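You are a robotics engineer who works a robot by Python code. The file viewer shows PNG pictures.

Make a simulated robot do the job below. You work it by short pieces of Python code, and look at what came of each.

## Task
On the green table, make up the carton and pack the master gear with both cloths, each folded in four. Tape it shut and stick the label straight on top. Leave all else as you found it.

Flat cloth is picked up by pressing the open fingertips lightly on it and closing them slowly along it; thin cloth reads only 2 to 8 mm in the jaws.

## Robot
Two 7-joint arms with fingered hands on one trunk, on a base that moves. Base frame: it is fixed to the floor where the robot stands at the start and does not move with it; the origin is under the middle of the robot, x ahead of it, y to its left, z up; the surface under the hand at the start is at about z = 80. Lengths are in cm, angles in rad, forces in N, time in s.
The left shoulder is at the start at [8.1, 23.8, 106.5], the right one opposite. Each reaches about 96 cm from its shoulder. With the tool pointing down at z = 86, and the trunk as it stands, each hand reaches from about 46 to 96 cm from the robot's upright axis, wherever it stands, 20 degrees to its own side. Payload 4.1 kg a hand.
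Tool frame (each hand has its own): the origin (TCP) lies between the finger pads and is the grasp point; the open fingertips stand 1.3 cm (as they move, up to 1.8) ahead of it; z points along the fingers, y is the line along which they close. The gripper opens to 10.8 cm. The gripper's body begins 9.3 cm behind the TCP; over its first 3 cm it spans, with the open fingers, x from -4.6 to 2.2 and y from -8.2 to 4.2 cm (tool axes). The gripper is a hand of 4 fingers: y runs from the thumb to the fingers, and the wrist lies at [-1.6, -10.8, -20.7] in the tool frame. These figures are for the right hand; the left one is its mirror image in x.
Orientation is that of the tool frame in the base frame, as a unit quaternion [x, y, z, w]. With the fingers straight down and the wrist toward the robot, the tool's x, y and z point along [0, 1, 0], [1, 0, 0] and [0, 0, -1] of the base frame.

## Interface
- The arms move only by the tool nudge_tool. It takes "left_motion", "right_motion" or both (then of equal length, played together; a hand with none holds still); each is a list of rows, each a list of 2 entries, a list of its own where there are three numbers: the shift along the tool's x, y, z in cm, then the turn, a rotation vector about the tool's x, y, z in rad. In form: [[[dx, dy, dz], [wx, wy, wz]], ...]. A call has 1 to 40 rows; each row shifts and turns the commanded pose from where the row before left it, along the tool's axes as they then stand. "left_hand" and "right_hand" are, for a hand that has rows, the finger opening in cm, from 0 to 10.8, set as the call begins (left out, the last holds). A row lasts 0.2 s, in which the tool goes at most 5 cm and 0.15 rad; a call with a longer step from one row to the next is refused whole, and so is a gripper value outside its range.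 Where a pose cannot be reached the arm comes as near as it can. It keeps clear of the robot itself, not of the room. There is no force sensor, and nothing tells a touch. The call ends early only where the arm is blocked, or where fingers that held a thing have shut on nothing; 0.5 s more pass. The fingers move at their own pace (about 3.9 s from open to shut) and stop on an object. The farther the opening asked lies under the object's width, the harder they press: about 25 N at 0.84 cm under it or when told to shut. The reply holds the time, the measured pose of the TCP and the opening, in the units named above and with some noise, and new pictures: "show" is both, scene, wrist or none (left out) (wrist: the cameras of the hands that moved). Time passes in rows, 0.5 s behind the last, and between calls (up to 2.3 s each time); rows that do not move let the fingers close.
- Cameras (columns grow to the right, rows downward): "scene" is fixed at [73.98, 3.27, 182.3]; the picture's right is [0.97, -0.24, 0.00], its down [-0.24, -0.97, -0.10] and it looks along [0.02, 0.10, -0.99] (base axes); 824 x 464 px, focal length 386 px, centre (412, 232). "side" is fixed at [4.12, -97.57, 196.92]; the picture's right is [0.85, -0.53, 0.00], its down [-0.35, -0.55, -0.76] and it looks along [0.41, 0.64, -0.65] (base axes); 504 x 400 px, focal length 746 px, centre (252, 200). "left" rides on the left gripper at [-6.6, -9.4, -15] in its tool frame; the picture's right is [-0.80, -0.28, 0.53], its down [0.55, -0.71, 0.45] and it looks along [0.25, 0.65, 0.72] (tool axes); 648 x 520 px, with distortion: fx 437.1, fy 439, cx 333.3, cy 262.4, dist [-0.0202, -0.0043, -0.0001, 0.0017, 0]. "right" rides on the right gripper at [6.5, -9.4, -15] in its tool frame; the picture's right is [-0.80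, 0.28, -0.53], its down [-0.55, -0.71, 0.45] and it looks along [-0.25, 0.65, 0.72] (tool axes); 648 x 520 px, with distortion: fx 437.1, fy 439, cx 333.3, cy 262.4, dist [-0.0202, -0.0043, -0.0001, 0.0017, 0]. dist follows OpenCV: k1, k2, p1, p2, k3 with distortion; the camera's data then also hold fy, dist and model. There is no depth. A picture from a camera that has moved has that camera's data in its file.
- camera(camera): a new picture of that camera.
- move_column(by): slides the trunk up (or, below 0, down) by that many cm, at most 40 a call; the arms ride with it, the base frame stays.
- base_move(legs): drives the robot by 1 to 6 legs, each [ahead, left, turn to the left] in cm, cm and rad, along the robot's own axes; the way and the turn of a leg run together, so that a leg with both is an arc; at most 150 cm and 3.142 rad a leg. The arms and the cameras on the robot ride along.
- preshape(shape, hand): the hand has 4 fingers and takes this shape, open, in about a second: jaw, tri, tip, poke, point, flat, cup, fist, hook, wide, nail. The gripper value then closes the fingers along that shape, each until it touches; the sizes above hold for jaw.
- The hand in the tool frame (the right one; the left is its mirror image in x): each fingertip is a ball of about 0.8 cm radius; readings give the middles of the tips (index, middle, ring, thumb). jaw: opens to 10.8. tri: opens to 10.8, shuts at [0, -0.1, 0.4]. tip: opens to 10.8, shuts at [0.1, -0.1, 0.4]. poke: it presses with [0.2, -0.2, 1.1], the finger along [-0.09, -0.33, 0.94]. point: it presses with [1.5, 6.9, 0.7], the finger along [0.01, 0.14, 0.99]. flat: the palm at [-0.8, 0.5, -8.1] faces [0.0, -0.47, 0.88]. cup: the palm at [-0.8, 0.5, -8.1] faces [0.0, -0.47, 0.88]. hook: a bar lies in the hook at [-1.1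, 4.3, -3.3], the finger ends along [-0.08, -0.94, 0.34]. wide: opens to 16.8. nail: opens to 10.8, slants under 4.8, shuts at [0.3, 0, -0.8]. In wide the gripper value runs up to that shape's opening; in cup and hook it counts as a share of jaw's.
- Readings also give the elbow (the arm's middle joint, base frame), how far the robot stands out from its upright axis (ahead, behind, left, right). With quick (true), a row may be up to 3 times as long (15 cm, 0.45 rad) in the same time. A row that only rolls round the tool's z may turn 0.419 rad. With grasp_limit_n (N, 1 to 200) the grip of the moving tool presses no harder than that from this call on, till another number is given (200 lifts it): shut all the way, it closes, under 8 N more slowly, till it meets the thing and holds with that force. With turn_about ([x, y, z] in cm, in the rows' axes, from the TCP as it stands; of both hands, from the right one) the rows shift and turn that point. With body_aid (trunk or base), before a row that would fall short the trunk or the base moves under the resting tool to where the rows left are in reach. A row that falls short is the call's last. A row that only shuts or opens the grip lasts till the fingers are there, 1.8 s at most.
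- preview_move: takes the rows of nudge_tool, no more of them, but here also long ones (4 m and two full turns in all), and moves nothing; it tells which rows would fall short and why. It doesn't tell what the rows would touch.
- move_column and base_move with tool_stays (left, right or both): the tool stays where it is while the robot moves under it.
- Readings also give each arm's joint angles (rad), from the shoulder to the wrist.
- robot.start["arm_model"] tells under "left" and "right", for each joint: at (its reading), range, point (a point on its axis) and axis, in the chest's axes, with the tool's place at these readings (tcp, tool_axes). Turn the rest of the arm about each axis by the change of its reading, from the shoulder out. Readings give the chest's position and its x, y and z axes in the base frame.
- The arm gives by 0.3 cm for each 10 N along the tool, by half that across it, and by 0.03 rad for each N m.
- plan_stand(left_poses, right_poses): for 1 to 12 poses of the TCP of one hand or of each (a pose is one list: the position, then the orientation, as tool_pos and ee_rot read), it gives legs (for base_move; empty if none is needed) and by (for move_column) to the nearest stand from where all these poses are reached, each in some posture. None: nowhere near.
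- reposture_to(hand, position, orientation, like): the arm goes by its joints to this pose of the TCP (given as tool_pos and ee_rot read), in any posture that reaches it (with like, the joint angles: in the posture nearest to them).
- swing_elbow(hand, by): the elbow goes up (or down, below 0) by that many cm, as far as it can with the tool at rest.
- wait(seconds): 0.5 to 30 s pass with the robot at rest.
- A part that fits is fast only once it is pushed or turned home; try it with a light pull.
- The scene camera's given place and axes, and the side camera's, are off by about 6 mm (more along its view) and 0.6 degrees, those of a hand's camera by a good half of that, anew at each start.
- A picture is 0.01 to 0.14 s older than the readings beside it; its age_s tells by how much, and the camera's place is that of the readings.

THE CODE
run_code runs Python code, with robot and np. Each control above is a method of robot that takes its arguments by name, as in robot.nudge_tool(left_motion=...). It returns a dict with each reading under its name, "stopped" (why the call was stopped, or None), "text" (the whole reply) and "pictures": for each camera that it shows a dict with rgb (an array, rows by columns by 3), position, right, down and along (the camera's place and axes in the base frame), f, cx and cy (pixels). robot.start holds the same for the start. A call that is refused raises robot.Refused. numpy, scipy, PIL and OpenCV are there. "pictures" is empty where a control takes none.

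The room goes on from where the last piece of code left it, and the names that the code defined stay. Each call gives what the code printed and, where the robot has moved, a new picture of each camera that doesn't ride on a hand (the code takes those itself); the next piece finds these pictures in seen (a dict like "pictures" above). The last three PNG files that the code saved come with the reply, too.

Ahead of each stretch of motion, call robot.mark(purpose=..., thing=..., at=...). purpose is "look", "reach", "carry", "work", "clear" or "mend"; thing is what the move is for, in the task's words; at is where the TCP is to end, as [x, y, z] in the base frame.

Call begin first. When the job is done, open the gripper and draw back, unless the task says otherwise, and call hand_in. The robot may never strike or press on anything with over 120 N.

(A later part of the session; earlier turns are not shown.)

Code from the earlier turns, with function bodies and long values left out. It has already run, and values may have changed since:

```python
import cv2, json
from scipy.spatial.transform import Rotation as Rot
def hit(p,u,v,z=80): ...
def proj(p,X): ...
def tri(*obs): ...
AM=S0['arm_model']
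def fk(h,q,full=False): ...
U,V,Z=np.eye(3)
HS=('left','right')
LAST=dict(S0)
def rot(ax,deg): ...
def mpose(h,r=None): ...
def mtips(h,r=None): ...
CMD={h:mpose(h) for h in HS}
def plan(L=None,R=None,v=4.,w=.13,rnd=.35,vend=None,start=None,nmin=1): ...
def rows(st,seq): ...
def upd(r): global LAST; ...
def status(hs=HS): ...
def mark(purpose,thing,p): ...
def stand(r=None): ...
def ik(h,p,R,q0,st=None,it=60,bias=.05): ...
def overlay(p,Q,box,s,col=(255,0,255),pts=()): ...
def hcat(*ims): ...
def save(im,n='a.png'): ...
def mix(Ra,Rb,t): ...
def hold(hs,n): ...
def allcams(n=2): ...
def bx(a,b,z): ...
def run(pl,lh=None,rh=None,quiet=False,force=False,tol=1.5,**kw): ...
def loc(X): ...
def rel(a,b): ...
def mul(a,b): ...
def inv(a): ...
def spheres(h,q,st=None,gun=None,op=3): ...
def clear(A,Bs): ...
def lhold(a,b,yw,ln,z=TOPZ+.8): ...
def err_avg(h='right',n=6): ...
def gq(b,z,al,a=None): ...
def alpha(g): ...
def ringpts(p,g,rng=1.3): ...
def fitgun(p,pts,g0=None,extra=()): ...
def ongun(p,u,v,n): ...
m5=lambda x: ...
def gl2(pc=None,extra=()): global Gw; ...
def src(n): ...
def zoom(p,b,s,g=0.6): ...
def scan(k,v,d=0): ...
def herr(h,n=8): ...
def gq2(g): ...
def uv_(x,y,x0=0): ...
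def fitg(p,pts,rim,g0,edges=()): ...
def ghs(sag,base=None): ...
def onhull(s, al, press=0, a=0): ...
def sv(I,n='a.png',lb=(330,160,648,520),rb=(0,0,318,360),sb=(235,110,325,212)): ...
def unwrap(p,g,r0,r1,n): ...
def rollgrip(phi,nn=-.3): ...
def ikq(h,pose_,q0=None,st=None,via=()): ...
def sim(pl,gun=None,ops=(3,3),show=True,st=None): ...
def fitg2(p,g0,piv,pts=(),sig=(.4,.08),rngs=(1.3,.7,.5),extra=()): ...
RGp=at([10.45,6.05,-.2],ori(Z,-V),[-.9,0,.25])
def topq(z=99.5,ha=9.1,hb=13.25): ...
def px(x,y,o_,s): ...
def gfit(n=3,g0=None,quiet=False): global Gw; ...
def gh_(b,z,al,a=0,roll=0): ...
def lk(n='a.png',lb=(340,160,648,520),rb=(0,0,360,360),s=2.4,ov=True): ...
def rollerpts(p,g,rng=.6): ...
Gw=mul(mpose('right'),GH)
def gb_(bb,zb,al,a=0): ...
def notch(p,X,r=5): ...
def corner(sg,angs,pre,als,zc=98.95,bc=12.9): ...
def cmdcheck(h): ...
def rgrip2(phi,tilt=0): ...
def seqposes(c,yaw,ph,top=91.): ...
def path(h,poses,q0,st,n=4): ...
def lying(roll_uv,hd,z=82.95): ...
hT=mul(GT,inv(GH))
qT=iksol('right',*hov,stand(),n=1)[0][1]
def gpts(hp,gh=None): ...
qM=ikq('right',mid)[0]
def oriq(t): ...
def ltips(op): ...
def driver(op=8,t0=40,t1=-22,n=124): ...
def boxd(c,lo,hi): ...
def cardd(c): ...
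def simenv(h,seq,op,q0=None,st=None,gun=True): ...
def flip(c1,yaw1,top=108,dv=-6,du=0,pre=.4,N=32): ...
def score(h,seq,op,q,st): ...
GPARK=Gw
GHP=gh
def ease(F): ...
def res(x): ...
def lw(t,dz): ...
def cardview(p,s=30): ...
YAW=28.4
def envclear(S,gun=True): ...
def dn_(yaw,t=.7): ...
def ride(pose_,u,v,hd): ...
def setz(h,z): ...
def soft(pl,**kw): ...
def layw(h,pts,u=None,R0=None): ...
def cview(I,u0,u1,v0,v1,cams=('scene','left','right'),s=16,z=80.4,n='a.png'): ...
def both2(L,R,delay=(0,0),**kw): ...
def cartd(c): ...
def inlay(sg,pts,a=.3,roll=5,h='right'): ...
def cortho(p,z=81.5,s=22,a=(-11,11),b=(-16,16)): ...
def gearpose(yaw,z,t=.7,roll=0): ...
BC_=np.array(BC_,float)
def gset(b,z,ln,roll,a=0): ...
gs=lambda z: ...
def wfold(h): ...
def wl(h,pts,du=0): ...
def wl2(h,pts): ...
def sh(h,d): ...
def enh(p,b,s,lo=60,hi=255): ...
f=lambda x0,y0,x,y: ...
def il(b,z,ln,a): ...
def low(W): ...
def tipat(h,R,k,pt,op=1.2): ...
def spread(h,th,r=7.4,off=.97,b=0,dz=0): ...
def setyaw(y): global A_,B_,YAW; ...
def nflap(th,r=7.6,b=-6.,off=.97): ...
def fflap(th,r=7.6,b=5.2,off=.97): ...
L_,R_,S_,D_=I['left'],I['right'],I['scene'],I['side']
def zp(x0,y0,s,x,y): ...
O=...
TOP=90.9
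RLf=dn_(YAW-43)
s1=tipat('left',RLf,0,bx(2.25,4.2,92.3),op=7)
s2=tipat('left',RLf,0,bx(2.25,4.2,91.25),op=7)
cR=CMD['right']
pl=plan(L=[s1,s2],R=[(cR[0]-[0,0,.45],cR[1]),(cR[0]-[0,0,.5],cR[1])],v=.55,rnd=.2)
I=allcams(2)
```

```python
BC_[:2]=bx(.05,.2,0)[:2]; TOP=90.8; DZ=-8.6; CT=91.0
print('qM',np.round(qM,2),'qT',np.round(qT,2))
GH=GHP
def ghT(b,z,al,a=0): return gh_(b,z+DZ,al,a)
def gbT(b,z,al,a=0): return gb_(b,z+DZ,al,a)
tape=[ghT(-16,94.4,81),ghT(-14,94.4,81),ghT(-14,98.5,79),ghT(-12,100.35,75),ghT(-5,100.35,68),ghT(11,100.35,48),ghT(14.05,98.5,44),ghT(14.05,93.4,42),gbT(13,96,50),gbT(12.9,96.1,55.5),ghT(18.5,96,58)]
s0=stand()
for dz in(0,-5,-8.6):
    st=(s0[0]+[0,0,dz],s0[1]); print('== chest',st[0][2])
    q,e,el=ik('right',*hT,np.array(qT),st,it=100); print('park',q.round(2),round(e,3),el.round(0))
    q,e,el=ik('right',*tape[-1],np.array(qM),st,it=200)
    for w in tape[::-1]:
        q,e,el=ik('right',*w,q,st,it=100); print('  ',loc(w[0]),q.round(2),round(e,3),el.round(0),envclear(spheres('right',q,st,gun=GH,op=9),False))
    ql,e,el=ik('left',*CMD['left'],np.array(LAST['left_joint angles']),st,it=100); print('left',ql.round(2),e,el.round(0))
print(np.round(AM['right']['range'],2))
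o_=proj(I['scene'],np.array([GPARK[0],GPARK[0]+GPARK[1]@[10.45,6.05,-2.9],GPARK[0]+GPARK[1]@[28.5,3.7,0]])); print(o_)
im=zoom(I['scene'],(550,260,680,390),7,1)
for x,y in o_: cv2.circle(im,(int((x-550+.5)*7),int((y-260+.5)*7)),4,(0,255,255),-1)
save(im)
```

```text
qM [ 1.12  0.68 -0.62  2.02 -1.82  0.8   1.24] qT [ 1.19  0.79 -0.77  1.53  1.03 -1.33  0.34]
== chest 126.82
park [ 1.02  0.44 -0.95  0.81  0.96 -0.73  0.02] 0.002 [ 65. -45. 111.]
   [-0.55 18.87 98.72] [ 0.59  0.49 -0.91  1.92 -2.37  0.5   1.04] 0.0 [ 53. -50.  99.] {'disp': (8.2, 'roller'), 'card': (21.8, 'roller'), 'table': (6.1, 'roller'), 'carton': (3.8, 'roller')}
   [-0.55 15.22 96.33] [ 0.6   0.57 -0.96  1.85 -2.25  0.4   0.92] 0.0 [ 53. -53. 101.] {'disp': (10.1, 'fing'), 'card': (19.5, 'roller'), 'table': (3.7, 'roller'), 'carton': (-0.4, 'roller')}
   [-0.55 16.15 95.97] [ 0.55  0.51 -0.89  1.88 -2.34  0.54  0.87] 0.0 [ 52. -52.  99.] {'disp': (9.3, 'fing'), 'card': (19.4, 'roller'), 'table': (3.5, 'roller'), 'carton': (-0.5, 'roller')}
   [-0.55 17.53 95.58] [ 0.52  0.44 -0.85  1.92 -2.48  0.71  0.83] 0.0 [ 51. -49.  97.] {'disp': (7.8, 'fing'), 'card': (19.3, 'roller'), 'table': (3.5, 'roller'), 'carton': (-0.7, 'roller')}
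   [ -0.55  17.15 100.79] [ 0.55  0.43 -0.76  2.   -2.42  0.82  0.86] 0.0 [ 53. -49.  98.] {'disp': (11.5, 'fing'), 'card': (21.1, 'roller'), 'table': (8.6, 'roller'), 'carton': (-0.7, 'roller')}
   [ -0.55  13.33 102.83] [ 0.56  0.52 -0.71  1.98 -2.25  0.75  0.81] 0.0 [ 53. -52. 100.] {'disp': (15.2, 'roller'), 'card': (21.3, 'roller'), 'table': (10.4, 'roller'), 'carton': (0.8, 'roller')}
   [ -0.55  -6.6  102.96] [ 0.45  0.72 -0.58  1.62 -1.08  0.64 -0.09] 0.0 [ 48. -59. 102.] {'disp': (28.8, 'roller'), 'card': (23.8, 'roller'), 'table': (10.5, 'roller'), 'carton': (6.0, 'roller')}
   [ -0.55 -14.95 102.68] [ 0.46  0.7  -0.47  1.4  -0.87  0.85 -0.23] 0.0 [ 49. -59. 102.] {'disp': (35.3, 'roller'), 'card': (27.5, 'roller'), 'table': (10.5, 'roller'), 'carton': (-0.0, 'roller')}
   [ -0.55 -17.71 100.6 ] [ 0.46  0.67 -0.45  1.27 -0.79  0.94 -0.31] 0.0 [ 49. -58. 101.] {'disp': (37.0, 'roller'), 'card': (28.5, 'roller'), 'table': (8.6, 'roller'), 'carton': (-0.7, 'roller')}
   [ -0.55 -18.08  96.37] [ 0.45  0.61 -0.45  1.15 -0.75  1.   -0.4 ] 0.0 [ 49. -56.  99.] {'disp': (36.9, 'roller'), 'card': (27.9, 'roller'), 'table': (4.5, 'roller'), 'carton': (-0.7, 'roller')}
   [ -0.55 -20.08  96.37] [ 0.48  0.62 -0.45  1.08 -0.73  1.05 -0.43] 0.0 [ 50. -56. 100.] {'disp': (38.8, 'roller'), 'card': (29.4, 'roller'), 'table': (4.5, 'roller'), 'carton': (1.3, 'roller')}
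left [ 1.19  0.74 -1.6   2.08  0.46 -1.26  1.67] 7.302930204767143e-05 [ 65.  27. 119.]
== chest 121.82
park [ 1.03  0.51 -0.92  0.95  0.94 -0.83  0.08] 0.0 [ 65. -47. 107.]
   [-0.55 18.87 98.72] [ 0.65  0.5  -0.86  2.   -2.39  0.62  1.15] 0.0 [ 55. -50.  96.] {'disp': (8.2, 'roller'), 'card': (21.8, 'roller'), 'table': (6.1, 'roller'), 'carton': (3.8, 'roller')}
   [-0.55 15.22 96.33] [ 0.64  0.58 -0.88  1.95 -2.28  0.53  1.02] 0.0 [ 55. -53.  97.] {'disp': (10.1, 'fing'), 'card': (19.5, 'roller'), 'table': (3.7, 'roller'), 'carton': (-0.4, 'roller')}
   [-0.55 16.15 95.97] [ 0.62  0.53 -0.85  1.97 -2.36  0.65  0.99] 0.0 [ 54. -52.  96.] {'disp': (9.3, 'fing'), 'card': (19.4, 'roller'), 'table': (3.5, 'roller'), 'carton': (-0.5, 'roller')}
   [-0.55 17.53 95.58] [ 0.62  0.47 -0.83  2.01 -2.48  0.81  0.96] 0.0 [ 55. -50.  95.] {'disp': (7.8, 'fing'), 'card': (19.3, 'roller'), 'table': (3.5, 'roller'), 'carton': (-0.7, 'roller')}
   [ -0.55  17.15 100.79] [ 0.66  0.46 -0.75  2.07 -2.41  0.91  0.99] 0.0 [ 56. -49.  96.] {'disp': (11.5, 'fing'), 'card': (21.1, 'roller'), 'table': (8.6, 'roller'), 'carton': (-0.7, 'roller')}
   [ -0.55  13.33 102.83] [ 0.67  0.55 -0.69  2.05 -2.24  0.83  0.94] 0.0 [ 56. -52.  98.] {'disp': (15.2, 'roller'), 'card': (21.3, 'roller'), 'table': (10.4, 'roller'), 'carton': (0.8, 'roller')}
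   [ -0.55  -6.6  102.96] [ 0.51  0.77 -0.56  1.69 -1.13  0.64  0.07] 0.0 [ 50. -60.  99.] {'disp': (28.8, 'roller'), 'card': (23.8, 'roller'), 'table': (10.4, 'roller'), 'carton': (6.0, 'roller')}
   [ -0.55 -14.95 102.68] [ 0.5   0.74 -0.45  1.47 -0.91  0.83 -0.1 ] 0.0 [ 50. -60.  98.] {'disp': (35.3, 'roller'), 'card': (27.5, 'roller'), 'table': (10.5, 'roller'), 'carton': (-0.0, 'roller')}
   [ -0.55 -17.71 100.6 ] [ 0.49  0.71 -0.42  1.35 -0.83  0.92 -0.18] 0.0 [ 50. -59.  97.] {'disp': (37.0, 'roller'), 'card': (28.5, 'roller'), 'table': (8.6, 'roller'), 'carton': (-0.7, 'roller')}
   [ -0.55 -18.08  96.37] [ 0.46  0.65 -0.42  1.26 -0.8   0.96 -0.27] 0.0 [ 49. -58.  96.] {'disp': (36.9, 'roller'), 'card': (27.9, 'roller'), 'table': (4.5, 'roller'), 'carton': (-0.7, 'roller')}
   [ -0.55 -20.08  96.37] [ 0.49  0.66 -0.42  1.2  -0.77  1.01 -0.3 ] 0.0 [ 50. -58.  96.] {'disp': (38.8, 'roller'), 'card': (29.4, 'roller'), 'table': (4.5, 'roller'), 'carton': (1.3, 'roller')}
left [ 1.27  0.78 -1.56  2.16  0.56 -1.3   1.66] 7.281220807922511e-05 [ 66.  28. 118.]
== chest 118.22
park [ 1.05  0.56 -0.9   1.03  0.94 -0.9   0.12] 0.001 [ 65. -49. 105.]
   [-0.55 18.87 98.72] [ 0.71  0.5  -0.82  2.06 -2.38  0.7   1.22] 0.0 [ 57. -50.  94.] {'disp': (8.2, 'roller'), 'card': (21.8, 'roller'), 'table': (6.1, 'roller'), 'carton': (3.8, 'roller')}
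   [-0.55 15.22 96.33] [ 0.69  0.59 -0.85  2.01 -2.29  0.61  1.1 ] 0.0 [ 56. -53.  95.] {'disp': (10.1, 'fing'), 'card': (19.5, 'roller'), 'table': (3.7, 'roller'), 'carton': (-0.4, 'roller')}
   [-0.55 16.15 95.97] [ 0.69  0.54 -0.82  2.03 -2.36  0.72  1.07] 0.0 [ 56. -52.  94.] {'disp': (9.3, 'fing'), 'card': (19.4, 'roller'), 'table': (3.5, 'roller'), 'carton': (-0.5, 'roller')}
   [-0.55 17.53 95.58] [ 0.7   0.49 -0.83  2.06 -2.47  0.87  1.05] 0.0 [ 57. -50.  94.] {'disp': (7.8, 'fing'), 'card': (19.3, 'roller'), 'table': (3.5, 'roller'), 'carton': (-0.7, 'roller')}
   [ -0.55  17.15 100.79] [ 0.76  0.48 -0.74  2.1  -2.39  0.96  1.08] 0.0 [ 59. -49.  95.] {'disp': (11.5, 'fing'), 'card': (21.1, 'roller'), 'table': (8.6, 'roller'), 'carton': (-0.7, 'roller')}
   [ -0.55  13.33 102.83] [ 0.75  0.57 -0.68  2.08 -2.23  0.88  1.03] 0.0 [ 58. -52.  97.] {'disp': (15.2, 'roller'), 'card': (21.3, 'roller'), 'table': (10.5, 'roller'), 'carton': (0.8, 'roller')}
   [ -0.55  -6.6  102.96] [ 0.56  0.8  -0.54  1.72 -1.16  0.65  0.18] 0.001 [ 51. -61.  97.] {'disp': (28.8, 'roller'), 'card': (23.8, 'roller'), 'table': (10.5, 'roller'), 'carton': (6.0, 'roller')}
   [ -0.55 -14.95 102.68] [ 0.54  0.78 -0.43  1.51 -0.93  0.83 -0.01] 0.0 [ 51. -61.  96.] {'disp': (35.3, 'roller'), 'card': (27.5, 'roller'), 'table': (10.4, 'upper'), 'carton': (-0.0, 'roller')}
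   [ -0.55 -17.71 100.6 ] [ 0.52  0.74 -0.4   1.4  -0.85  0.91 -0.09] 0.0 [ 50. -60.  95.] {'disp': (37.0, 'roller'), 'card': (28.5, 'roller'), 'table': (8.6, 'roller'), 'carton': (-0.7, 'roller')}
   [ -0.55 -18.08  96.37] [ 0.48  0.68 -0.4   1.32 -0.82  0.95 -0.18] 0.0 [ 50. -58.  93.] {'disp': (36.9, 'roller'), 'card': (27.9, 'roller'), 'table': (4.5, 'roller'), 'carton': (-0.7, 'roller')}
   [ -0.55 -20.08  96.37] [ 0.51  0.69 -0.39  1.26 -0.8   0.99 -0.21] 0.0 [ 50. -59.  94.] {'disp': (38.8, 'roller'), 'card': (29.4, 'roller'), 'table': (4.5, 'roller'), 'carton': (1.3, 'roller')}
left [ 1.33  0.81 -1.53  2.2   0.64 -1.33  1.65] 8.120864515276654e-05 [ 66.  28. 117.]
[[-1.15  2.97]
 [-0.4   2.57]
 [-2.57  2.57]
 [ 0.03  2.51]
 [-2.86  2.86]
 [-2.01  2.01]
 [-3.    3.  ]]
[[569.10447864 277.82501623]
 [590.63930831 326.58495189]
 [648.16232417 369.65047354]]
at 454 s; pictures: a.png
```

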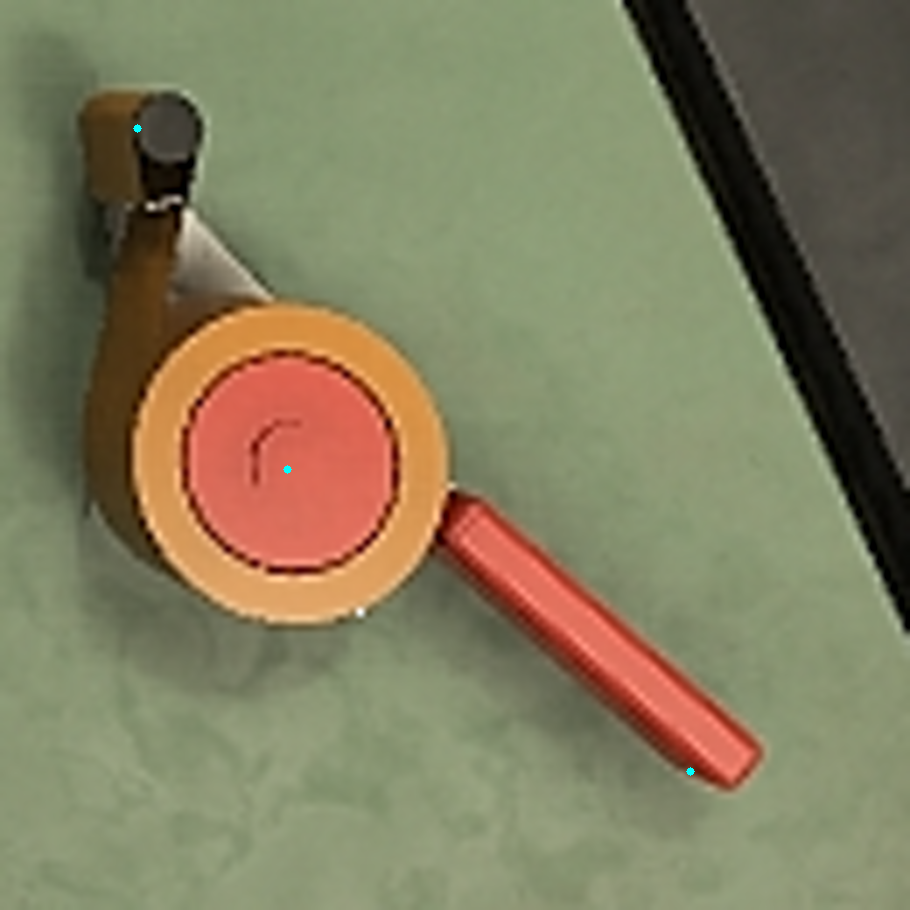

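```python
S_=I['scene']
rc=hit(S_,*zp(550,260,7,291,463),85.6); ro=hit(S_,*zp(550,260,7,169,128),85.5); print(rc,ro,mul(hT,GHP)[0],GPARK[0]+GPARK[1]@[10.45,6.05,0])
d=rc-ro; hd=np.degrees(np.arctan2(d[1],d[0]))+np.degrees(np.arctan2(6.05,10.45)); print(hd%360,np.linalg.norm(d[:2]))
GL=lying(rc[:2],hd); hG=mul(GL,inv(GHP)); print(hG[0],hT[0])
c=CMD['right']
W=[(c[0]+[0,-.5,5],c[1]),(np.array([97,-31,99.]),mix(c[1],hG[1],.6)),(hG[0]-hG[1][:,2]*12,hG[1])]
pl=plan(R=W,v=3.4); simenv('right',pl['right'],10); 
mark('reach','tape gun',hG[0])
r=run(pl,rh=10.8)
r=robot.preshape(shape='wide',hand='right'); upd(r); status()
for h in HS: cmdcheck(h)
p,gh=gfit(3,g0=rel(mpose('right'),GL)); print(Gw[0],Gw[0]+Gw[1]@[10.45,6.05,0],Gw[1].round(3))
I=allcams(1); save(hcat(p['rgb'],I['left']['rgb']))
```

```text
[108.52487587 -35.07744828  85.6       ] [109.22853406 -23.03326477  85.5       ] [108.9205336  -23.01604671  82.81857728] [108.01184151 -35.02193438  83.52086623]
296.7249881676855 12.064720937752448
[108.5587547  -34.3299173   83.50245684] [107.99054123 -34.29846047  83.48385196]
right err 0.0 margin (0.58, 4, 1) {'disp': (28.3, 'fing', 0), 'card': (25.5, 'fing', 0), 'table': (12.2, 'thumb', 0), 'gun': (7.2, 'thumb', 10), 'carton': (1.6, 'thumb', 0)} q [ 1.11  0.62 -0.98  1.11  1.02 -0.91  0.16]
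t 456.9 rows 11
right pos [107.9  -33.21  95.54] err [0.14 0.08 0.11] [ 0.002 -0.004  0.001] open 10.58 q [ 1.09  0.62 -0.96  1.14  0.99 -0.92  0.17] elb [ 65. -50. 116.]
    tips [[0.77, 5.72, 0.5], [-0.98, 6.16, 0.44], [-2.82, 6.21, 0.01], [-0.72, -6.09, 0.22]]
left pos [80.68 -9.44 91.99] err [ 0.02 -0.13  0.37] [-0.002 -0.003 -0.003] open 6.67 q [ 1.21  0.75 -1.62  2.11  0.46 -1.27  1.69] elb [ 65.  27. 120.]
    tips [[-0.91, 4.48, 0.41], [1.03, 4.19, 0.36], [2.69, 4.27, -0.08], [0.47, -3.87, 0.26]]
right pos [107.89 -33.17  95.51] err [0.13 0.12 0.08] [ 0.001 -0.005  0.001] open 16.46 q [ 1.09  0.62 -0.96  1.14  0.99 -0.92  0.17] elb [ 65. -50. 116.]
    tips [[0.9, 9.09, -1.8], [-0.99, 8.76, -1.63], [-2.82, 9.2, -2.15], [-1.03, -9.04, -1.62]]
left robot cmd - CMD [-0.05  0.04 -0.03]  robot cmd - measured [-0.07  0.17 -0.41]
right robot cmd - CMD [0.12 0.06 0.1 ]  robot cmd - measured [ 0.01 -0.06 -0.01]
n 45 0 shift [ 0.11 -0.06 -0.06] turn [ 0.1 -0.1 -0.1] | roller [ 16.85 -18.87  82.97] alpha 179.9 n [-0.002 -0.002 -1.   ] blade [ 14.17 -19.87  82.97]
[109.09785281 -22.95002615  82.96696408] [108.41820024 -35.00582237  82.9961162 ] [[ 0.452 -0.892 -0.001]
 [-0.892 -0.452 -0.002]
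 [ 0.002  0.002 -1.   ]]
at 458 s; pictures: scene, side, a.png
```

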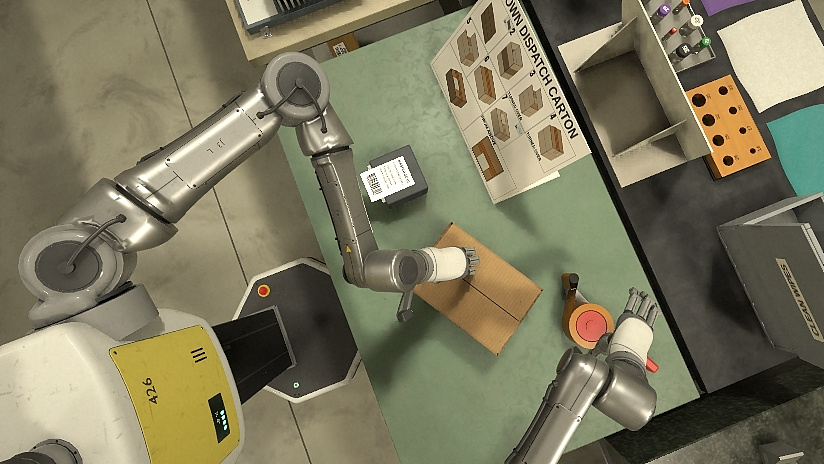

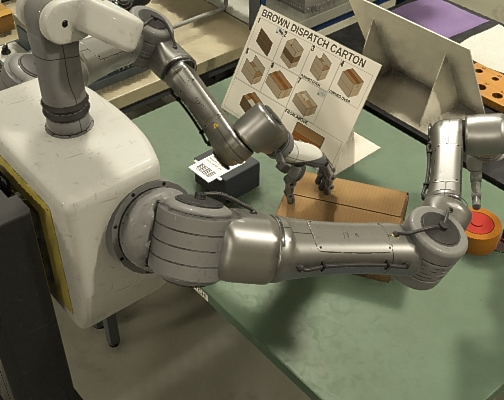

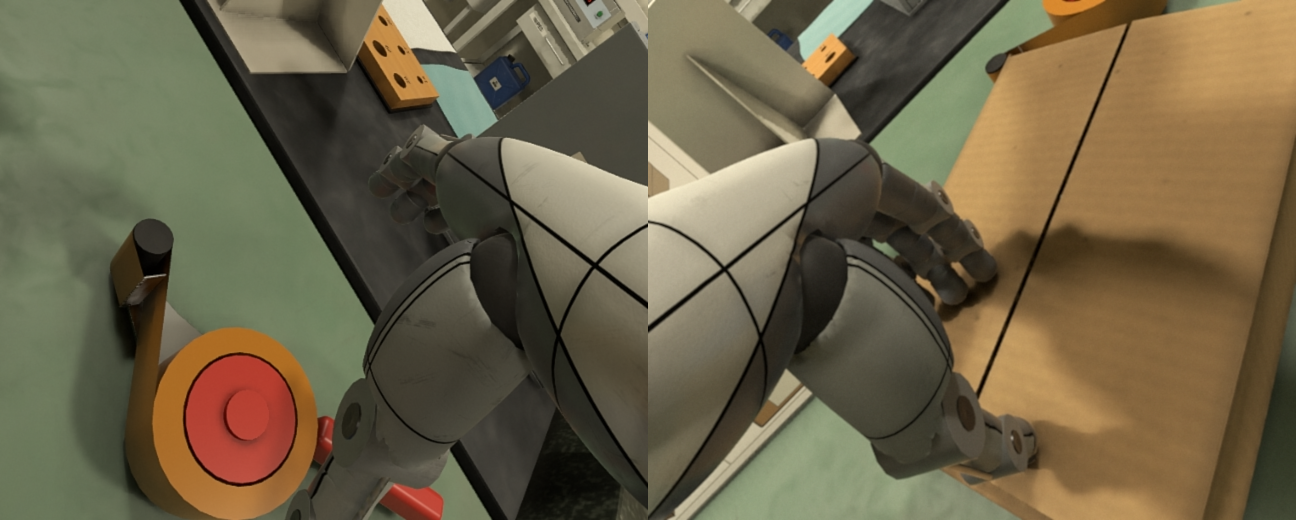

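```python
CMD['right']=(CMD['right'][0]+[.1,.06,.08],CMD['right'][1])
GL=lying([108.45,-35.02],296.8); hG=mul(GL,RGp); print(hG[0])
pl=plan(R=[(hG[0]+[0,0,6],hG[1]),hG],v=2.2); simenv('right',pl['right'],14,gun=False)
r=run(pl,rh=14.0)
p,gh=gfit(1,g0=rel(mpose('right'),GL)); print(Gw[0]+Gw[1]@[10.45,6.05,0])
if np.linalg.norm((Gw[0]+Gw[1]@[10.45,6.05,0])[:2]-[108.45,-35.02])<.5:
    r=run(hold(['right'],8),rh=9.0,grasp_limit_n=200)
    p2,gh=gfit(2,g0=rel(mpose('right'),GL)); print(gh); save(hcat(p['rgb'],p2['rgb']))
else: save(p['rgb'])
```

```text
[108.04421021 -34.21667276  83.4       ]
right err 0.0 margin (0.65, 4, 7) {'disp': (43.5, 'cam', 7), 'card': (28.8, 'fing', 0), 'table': (2.0, 'thumb', 7), 'carton': (8.3, 'cam', 7)} q [ 1.07  0.43 -0.94  0.68  1.19 -0.73 -0.13]
t 460.6 rows 8
right pos [108.22 -34.15  83.42] err [0.18 0.07 0.02] [ 0.003 -0.007 -0.001] open 13.9 q [ 1.05  0.46 -0.93  0.76  1.15 -0.75 -0.07] elb [ 65. -45. 112.]
    tips [[0.76, 7.75, -0.54], [-0.96, 7.78, -0.63], [-2.78, 7.97, -0.99], [-0.85, -7.69, -0.5]]
n 24 0 shift [-0.01  0.24  0.14] turn [-0.6  0.3  0. ] | roller [ 17.11 -18.93  82.94] alpha -179.7 n [ 0.011  0.005 -1.   ] blade [ 14.44 -19.93  82.9 ]
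[108.66865628 -34.92251299  82.81238829]
t 463.7 rows 8
right pos [108.16 -34.16  83.41] err [0.12 0.06 0.01] [-0.    -0.007  0.002] open 9.47 q [ 1.05  0.46 -0.93  0.77  1.15 -0.75 -0.07] elb [ 65. -45. 112.]
    tips [[1.13, 5.59, 0.24], [-0.9, 5.89, 0.41], [-2.74, 5.69, -0.01], [-0.7, -5.92, 0.15]]
n 23 0 shift [ 0.08  0.05 -0.2 ] turn [ 0.6 -0.2 -0. ] | roller [ 16.93 -18.82  83.06] alpha 179.8 n [-0.01  -0.002 -1.   ] blade [ 14.25 -19.83  83.09]
(array([9.61824892, 5.98345939, 0.35755575]), array([[-0.99999871,  0.00144879,  0.0006871 ],
       [-0.00145991, -0.99986325, -0.01647266],
       [ 0.00066314, -0.01647364,  0.99986408]]))
at 464 s; pictures: scene, side, a.png
```

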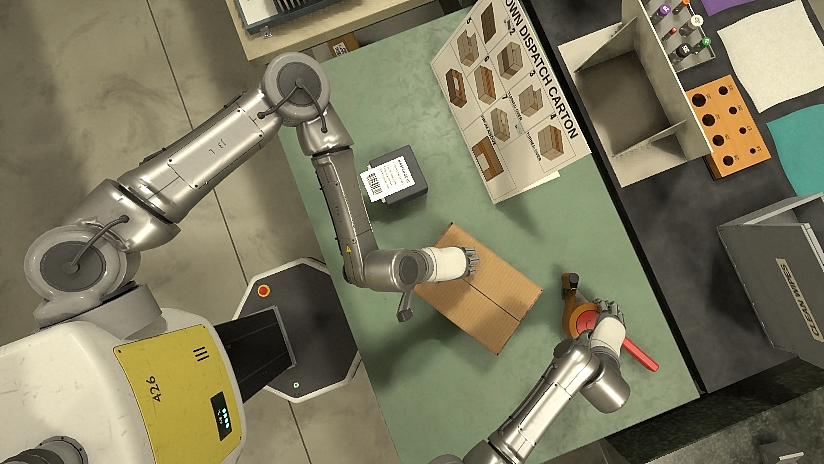

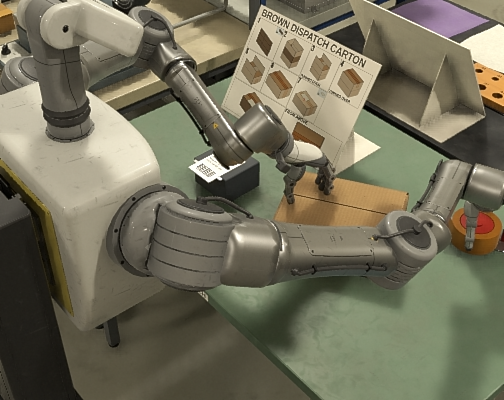

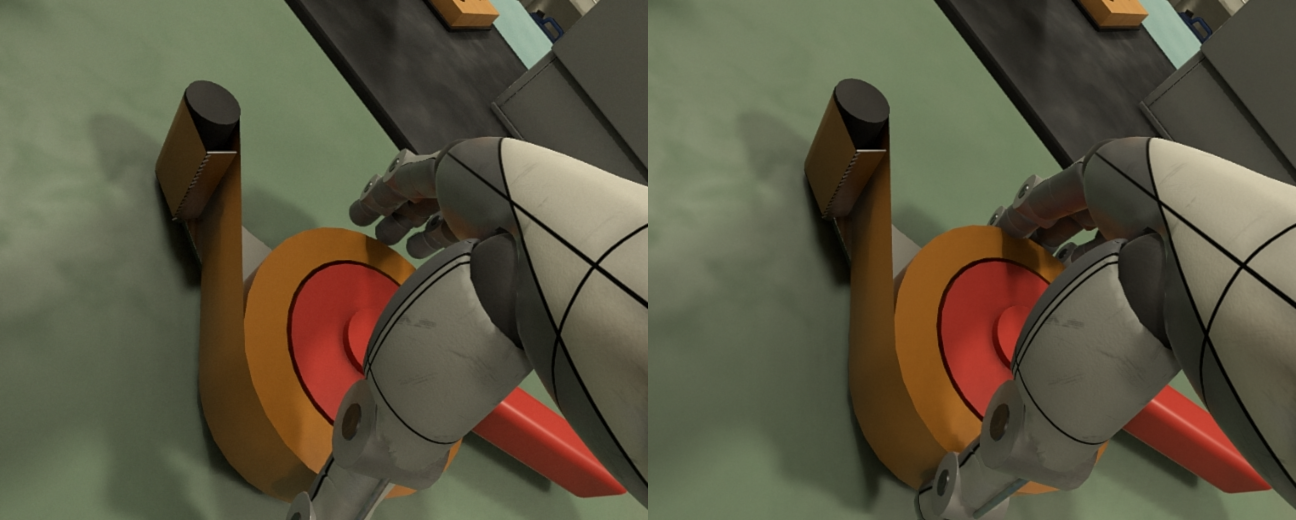

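```python
GH=gh
st=stand(); c0,C=st
q0=np.array(LAST['right_joint angles'])
up=(CMD['right'][0]+[-1,-1,14],CMD['right'][1])
qa,e,_=ik('right',*up,q0,st,it=100)
pre=ghT(-21,99,81)
qb,e2,_=ik('right',*pre,np.array([0.48,0.62,-0.45,1.08,-0.73,1.05,-0.43]),st,it=100); print(qa.round(2),e,qb.round(2),e2)
def fkw(q):
    p,R,_,_=fk('right',q); return c0+C@p,C@R
ts=np.linspace(0,1,11); JP=[fkw(qa*(1-t)+qb*t) for t in ts]
for t,w in zip(ts,JP):
    q=qa*(1-t)+qb*t; g=mul(w,GH)
    print(round(t,1),w[0].round(1),'roller',g[0].round(1),'handle',(g[0]+g[1]@[28.5,3.7,0]).round(1),envclear(spheres('right',q,st,gun=GH,op=9.5),False),clear(spheres('left',np.array(LAST['left_joint angles']),st,op=7),spheres('right',q,st,gun=GH,op=9.5)))
tape=[ghT(-16,94.4,81),ghT(-14,94.4,81),ghT(-14,98.5,79),ghT(-12,100.35,75),ghT(-5,100.35,68),ghT(3,100.35,58),ghT(11,100.35,48),ghT(14.05,98.5,44),ghT(14.05,93.4,42),gbT(13,96,50),gbT(12.9,96.1,55.5),ghT(18.5,96,58)]
print(robot.preview_move(right_motion=rows(CMD['right'],[up]+JP[1:-1]+[pre]+tape))['text'][:500])
```

```text
[ 1.11  0.66 -0.88  1.12  1.13 -0.99  0.13] 0.00030917664776647597 [ 0.59  0.73 -0.48  1.05 -0.71  1.07 -0.22] 1.8953053610647737e-05
0.0 [107.  -35.2  97.4] roller [108.  -23.9  97. ] handle [117.5 -51.1  97.1] {'disp': (40.9, 'roller'), 'card': (24.1, 'roller'), 'table': (14.2, 'roll'), 'carton': (8.3, 'roller')} (23.0, 'fing', 'roller')
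0.1 [111.2 -38.1  98.9] roller [112.3 -26.9  98.3] handle [121.5 -53.9 101.8] {'disp': (46.2, 'roller'), 'card': (27.0, 'roller'), 'table': (15.1, 'roll'), 'carton': (13.6, 'roller')} (26.4, 'hand', 'cam')
0.2 [114.2 -40.8 101.1] roller [115.2 -29.5 100.1] handle [123.8 -55.9 107.5] {'disp': (50.2, 'roller'), 'card': (29.7, 'roller'), 'table': (16.9, 'roll'), 'carton': (18.1, 'roller')} (28.0, 'fing', 'cam')
0.3 [115.9 -42.8 103.9] roller [116.6 -31.6 102. ] handle [124.4 -56.7 113.6] {'disp': (52.9, 'roller'), 'card': (31.7, 'roller'), 'table': (19.2, 'roll'), 'carton': (19.2, 'cam')} (29.6, 'fing', 'cam')
0.4 [116.3 -43.9 106.5] roller [116.7 -32.9 103.6] handle [123.4 -56.1 119.3] {'disp': (54.2, 'roller'), 'card': (33.0, 'roller'), 'table': (21.4, 'roller'), 'carton': (19.5, 'cam')} (31.1, 'cam', 'upper')
0.5 [115.5 -44.  108.7] roller [115.5 -33.5 104.4] handle [120.9 -53.8 124. ] {'disp': (54.2, 'roller'), 'card': (33.5, 'roller'), 'table': (21.8, 'cam'), 'carton': (19.9, 'cam')} (31.8, 'cam', 'upper')
0.6 [113.6 -43.2 109.9] roller [113.2 -33.4 104.2] handle [117.2 -50.2 127.1] {'disp': (52.8, 'roller'), 'card': (33.5, 'roller'), 'table': (20.2, 'cam'), 'carton': (19.9, 'roller')} (32.6, 'cam', 'upper')
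0.7 [110.7 -41.8 109.7] roller [110.  -33.  102.6] handle [112.6 -45.7 128.2] {'disp': (50.5, 'roller'), 'card': (33.1, 'roller'), 'table': (18.6, 'cam'), 'carton': (16.9, 'roller')} (29.7, 'fing', 'roller')
0.8 [107.1 -40.  108.1] roller [106.  -32.6  99.7] handle [107.4 -40.9 127.1] {'disp': (47.8, 'roller'), 'card': (32.6, 'roller'), 'table': (17.0, 'cam'), 'carton': (13.1, 'roller')} (26.2, 'fing', 'roller')
0.9 [102.8 -38.4 105.1] roller [101.3 -32.6  95.5] handle [101.6 -36.4 124. ] {'disp': (45.5, 'roller'), 'card': (32.6, 'roller'), 'table': (14.1, 'roller'), 'carton': (9.1, 'roller')} (23.3, 'fing', 'roller')
1.0 [ 97.9 -37.4 100.8] roller [ 95.8 -33.5  90.4] handle [ 95.4 -32.8 119.1] {'disp': (43.7, 'roller'), 'card': (33.6, 'roller'), 'table': (9.1, 'roller'), 'carton': (6.3, 'roller')} (20.4, 'fing', 'fing')
right hand would fall short: row 19 (row 19: the arm would meet the other arm; short by 2.2 cm and 0.035 rad; another posture of the arm reaches the last pose; with body_aid the robot looks for a place from which the rows are in reach)
right fingertips at the last pose, as now bent (base frame): [[72.0, 13.4, 94.8], [71.2, 14.5, 96.2], [70.4, 14.8, 97.8], [77.4, 6.5, 102.3]]
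at 464 s; pictures: scene, side
```

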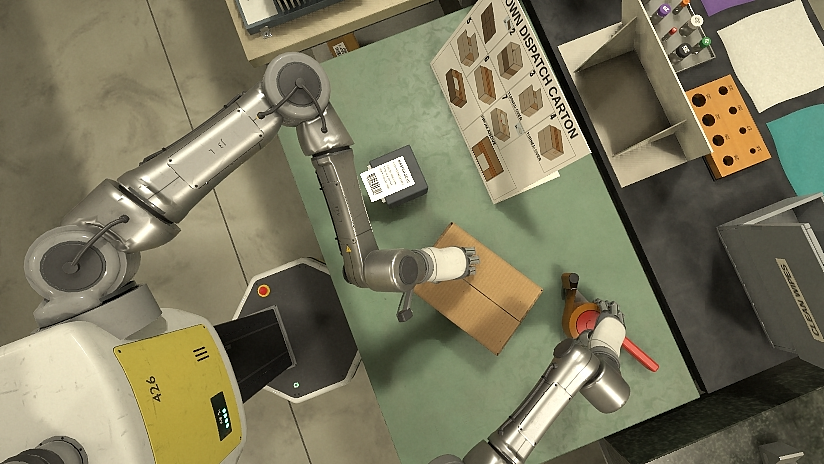

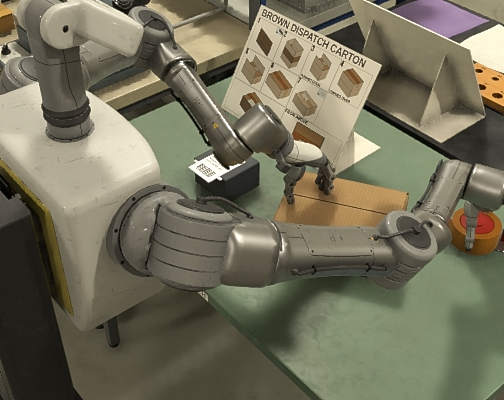

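```python
W=[(CMD['right'][0]+[0,0,5],CMD['right'][1]),(JP[1][0]*.5+up[0]*.5-[0,0,2],mix(up[1],JP[1][1],.6))]+JP[2:-1]+[pre]
pl=plan(R=W,v=3.0,w=.11); print(len(pl['right']))
mark('carry','tape gun',pre[0])
r=run(pl)
p,gh=gfit(3,g0=GH); print(gh)
I=allcams(1); save(hcat(overlay(p,Gw) if False else p['rgb'],I['left']['rgb'])); status(['left'])
```

```text
27
t 470.3 rows 27
right pos [ 97.88 -37.42 100.72] err [ 0.01  0.   -0.12] [ 0.004 -0.005  0.001] open 9.5 q [ 0.7   0.94 -0.96  1.18 -0.17  0.9  -0.5 ] elb [ 53. -63. 110.]
    tips [[1.0, 5.57, 0.34], [-0.91, 5.66, 0.46], [-2.72, 5.62, 0.08], [-0.66, -5.98, 0.08]]
n 24 16 shift [ 0.06 -0.03  0.11] turn [-0.1  3.9  0.2] | roller [ -0.54 -21.01  90.26] alpha 81.1 n [ 0.998 -0.008 -0.062] blade [ -0.46 -23.39  91.85]
(array([ 9.63989309,  5.98493125, -0.25659224]), array([[-0.99760761,  0.00361037,  0.0690364 ],
       [-0.00461108, -0.99988652, -0.01434151],
       [ 0.06897679, -0.01462553,  0.99751105]]))
left pos [80.72 -9.46 91.98] err [ 0.06 -0.14  0.36] [ 0.    -0.002 -0.005] open 6.7 q [ 1.22  0.75 -1.62  2.12  0.47 -1.27  1.68] elb [ 65.  28. 120.]
    tips [[-0.91, 4.34, 0.49], [1.03, 4.19, 0.36], [2.69, 4.27, -0.08], [0.47, -3.87, 0.26]]
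at 470 s; pictures: scene, side, a.png
```

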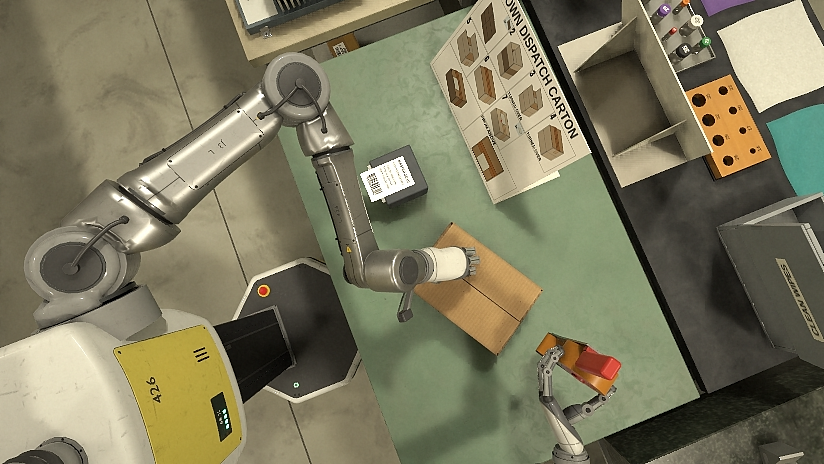

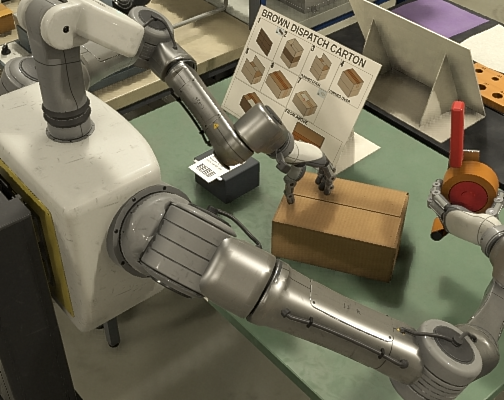

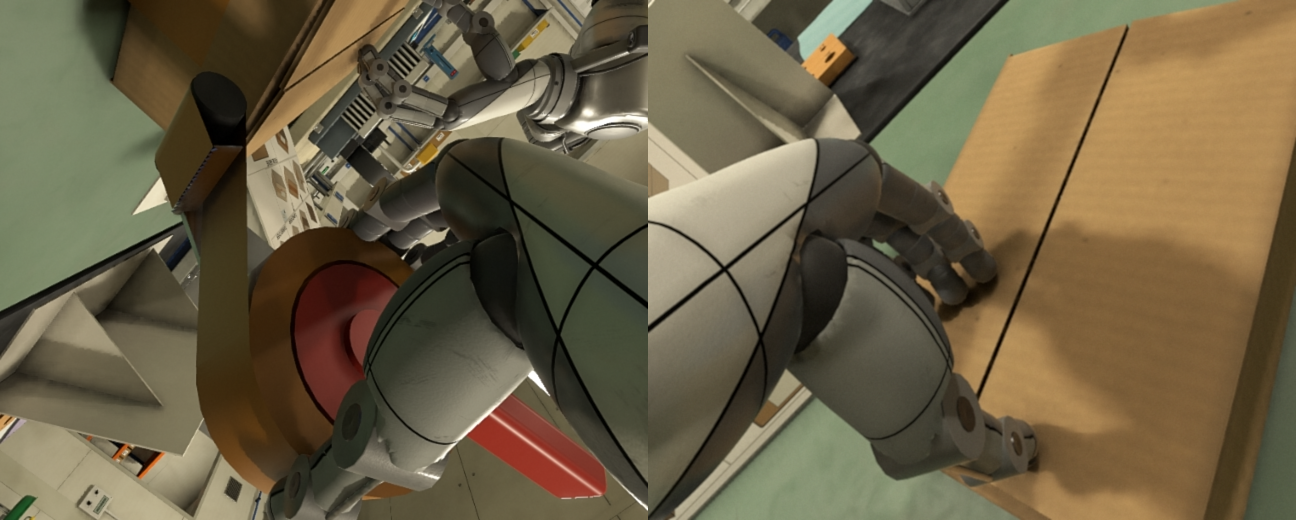

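```python
GH=gh
I=allcams(3)
def wire(p,s=2,g=.6,box_=(0,0,648,520)):
    im=np.ascontiguousarray(zoom(p,box_,s,g)); segs=[]
    A1,B1=9.15,13.3
    for z in(80.1,TOP):
        c=[bx(A1,B1,z),bx(A1,-B1,z),bx(-A1,-B1,z),bx(-A1,B1,z)]; segs+=[(c[i],c[(i+1)%4]) for i in range(4)]
    for a in(A1,-A1):
        for b in(B1,-B1): segs.append((bx(a,b,80.1),bx(a,b,TOP)))
    segs.append((bx(0,-B1,TOP),bx(0,B1,TOP)))
    for a,b in segs:
        P=np.linspace(a,b,25); ok=(P-p['position'])@p['along']>3; uv=proj(p,P)
        for (x,y),o in zip(uv,ok):
            if o and abs(x)<2000 and abs(y)<2000: cv2.circle(im,(int((x-box_[0]+.5)*s),int((y-box_[1]+.5)*s)),1,(0,255,255),-1)
    return im
save(hcat(wire(I['right'],2.6,.5,(90,0,430,200)),wire(I['left'],2,.8,(260,0,648,520))),'a.png')
save(hcat(wire(I['scene'],6,1,(400,210,555,365)),wire(I['side'],6,.7,(260,150,420,295))),'b.png')
```

```text
at 470 s; pictures: a.png, b.png
```

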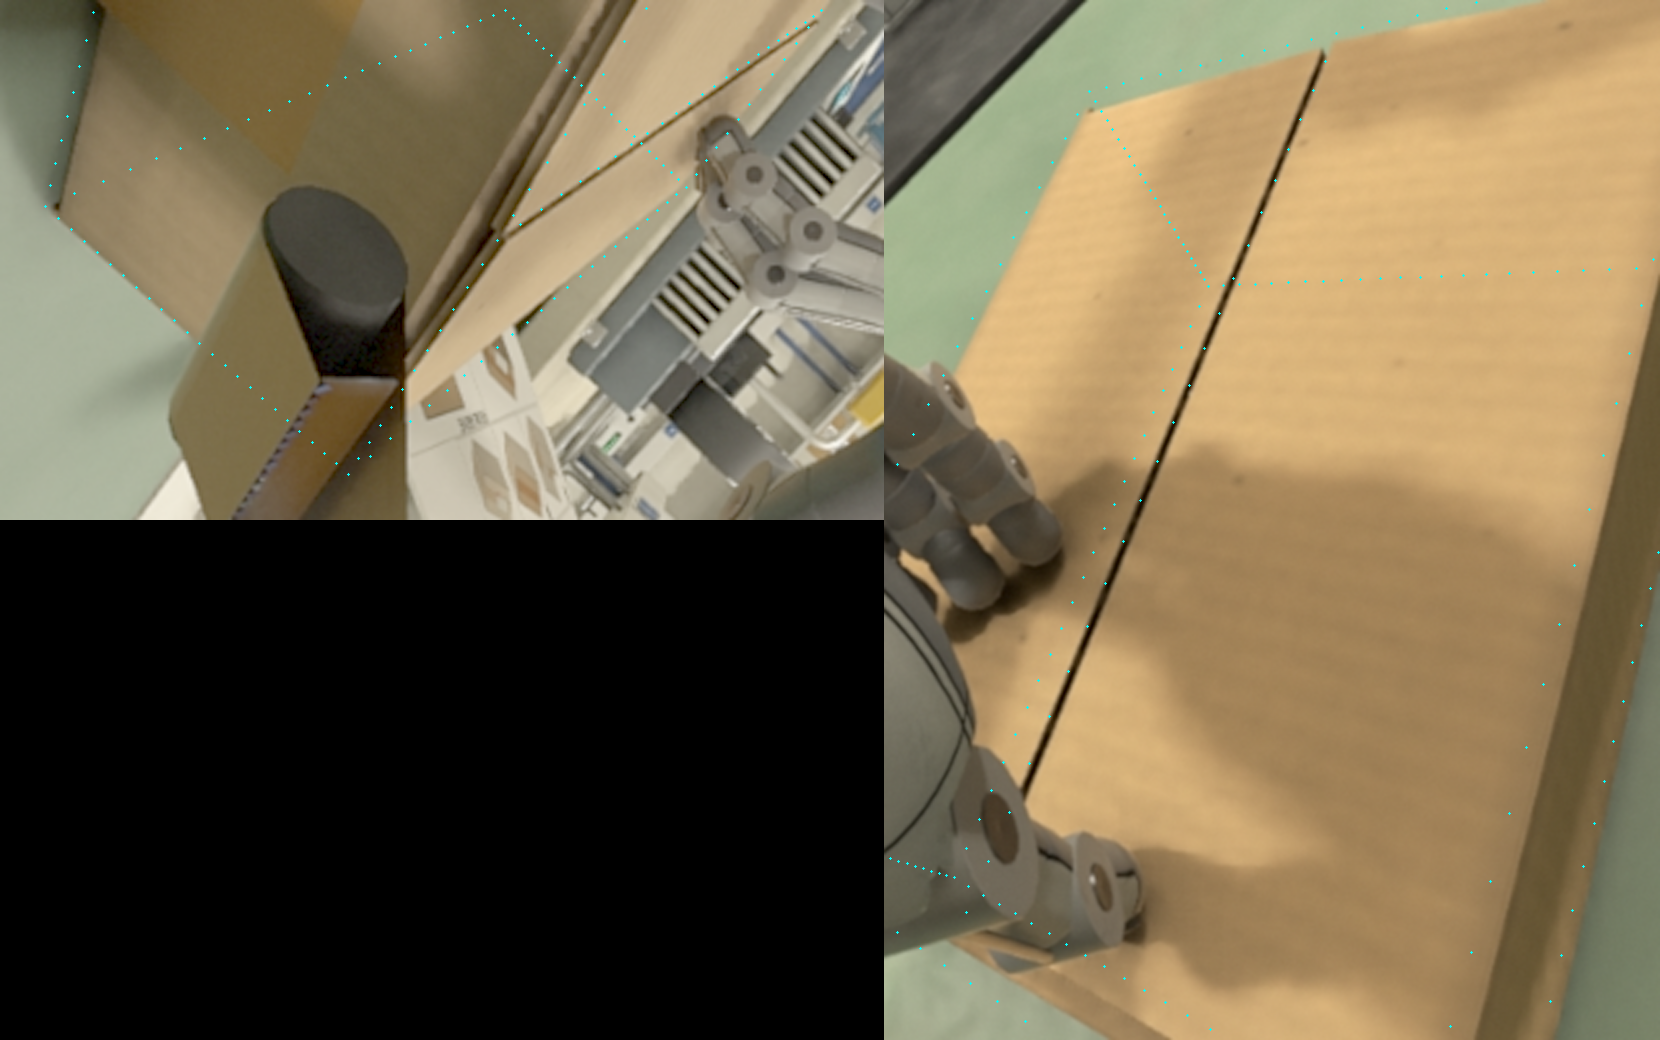

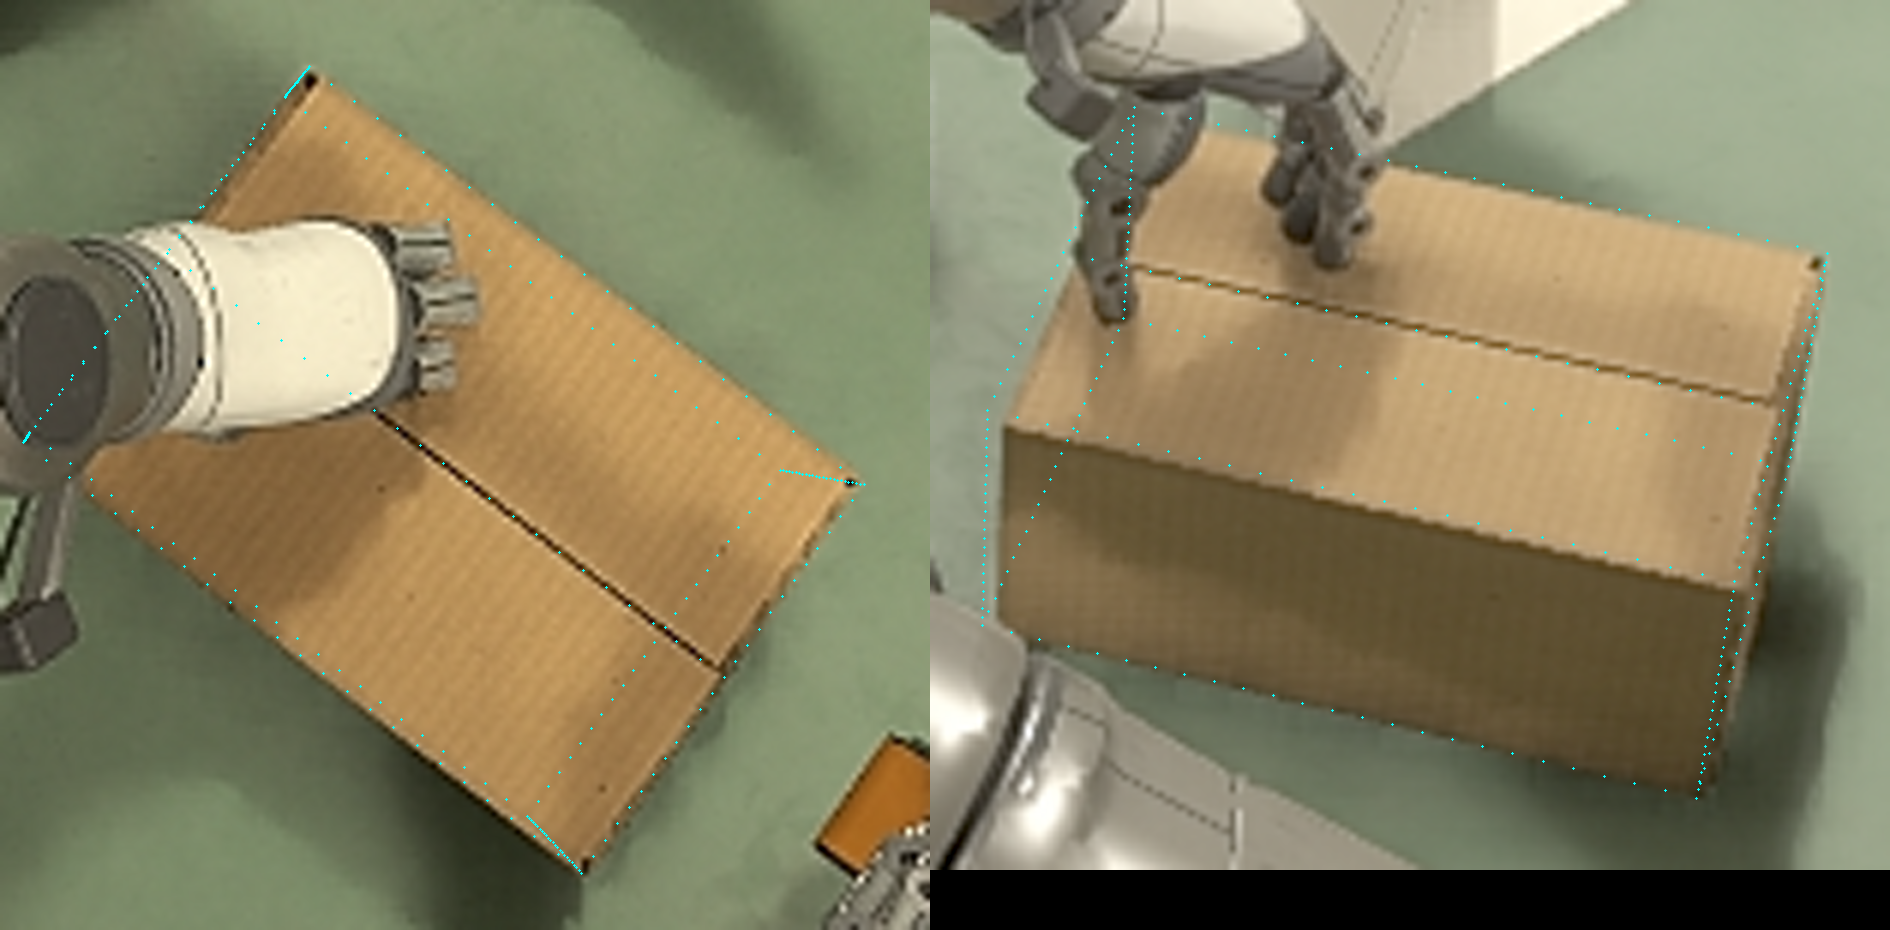

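```python
BC_[:2]=bx(-.1,0,0)[:2]
def rerr(h='right'):
    p,R=mpose(h); return ((p-CMD[h][0])@rot(Z,YAW)).round(2),(Rot.from_matrix(R@CMD[h][1].T).as_rotvec()@rot(Z,YAW)).round(3)
mark('work','tape',ghT(-14,94.4,81)[0])
r=run(plan(R=[ghT(-17,95,81),ghT(-15.3,94.4,81)],v=2.0)); print(rerr())
r=run(plan(R=[ghT(-14.0,94.4,81)],v=.5)); print(rerr())
p,gh=gfit(2,g0=GH); I=allcams(1); save(hcat(zoom(p,(0,0,648,520),1.3,.6),wire(I['side'],5,.7,(260,150,440,295)))); status(['left'])
```

```text
t 472.0 rows 6
right pos [ 94.79 -32.51  96.2 ] err [ 0.04  0.1  -0.07] [ 0.006 -0.005 -0.005] open 9.5 q [ 0.58  0.85 -0.9   1.26 -0.19  0.82 -0.64] elb [ 51. -62. 106.]
    tips [[1.0, 5.57, 0.34], [-0.91, 5.66, 0.46], [-2.72, 5.62, 0.08], [-0.66, -5.98, 0.08]]
(array([ 0.08,  0.06, -0.07]), array([ 0.003, -0.007, -0.005]))
t 473.5 rows 5
right pos [ 94.28 -31.68  96.25] err [ 0.21 -0.19 -0.02] [-0.01  -0.014 -0.007] open 9.5 q [ 0.57  0.85 -0.9   1.3  -0.21  0.78 -0.64] elb [ 51. -62. 105.]
    tips [[1.05, 5.36, 0.48], [-0.85, 5.73, 0.43], [-2.6, 5.62, 0.11], [-0.66, -5.98, 0.08]]
(array([ 0.08, -0.27, -0.02]), array([-0.016, -0.007, -0.007]))
n 24 15 shift [0.   0.01 0.05] turn [-0.2 -0.5 -1.3] | roller [  0.32 -14.69  85.62] alpha 78.8 n [ 1.    -0.003  0.016] blade [  0.28 -17.    87.31]
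left pos [80.7  -9.43 91.96] err [ 0.04 -0.11  0.34] [ 0.002 -0.001 -0.005] open 6.78 q [ 1.22  0.76 -1.62  2.12  0.48 -1.27  1.68] elb [ 65.  28. 120.]
    tips [[-0.81, 4.19, 0.34], [1.03, 4.19, 0.36], [2.69, 4.27, -0.08], [0.39, -4.03, 0.34]]
at 474 s; pictures: scene, side, a.png
```

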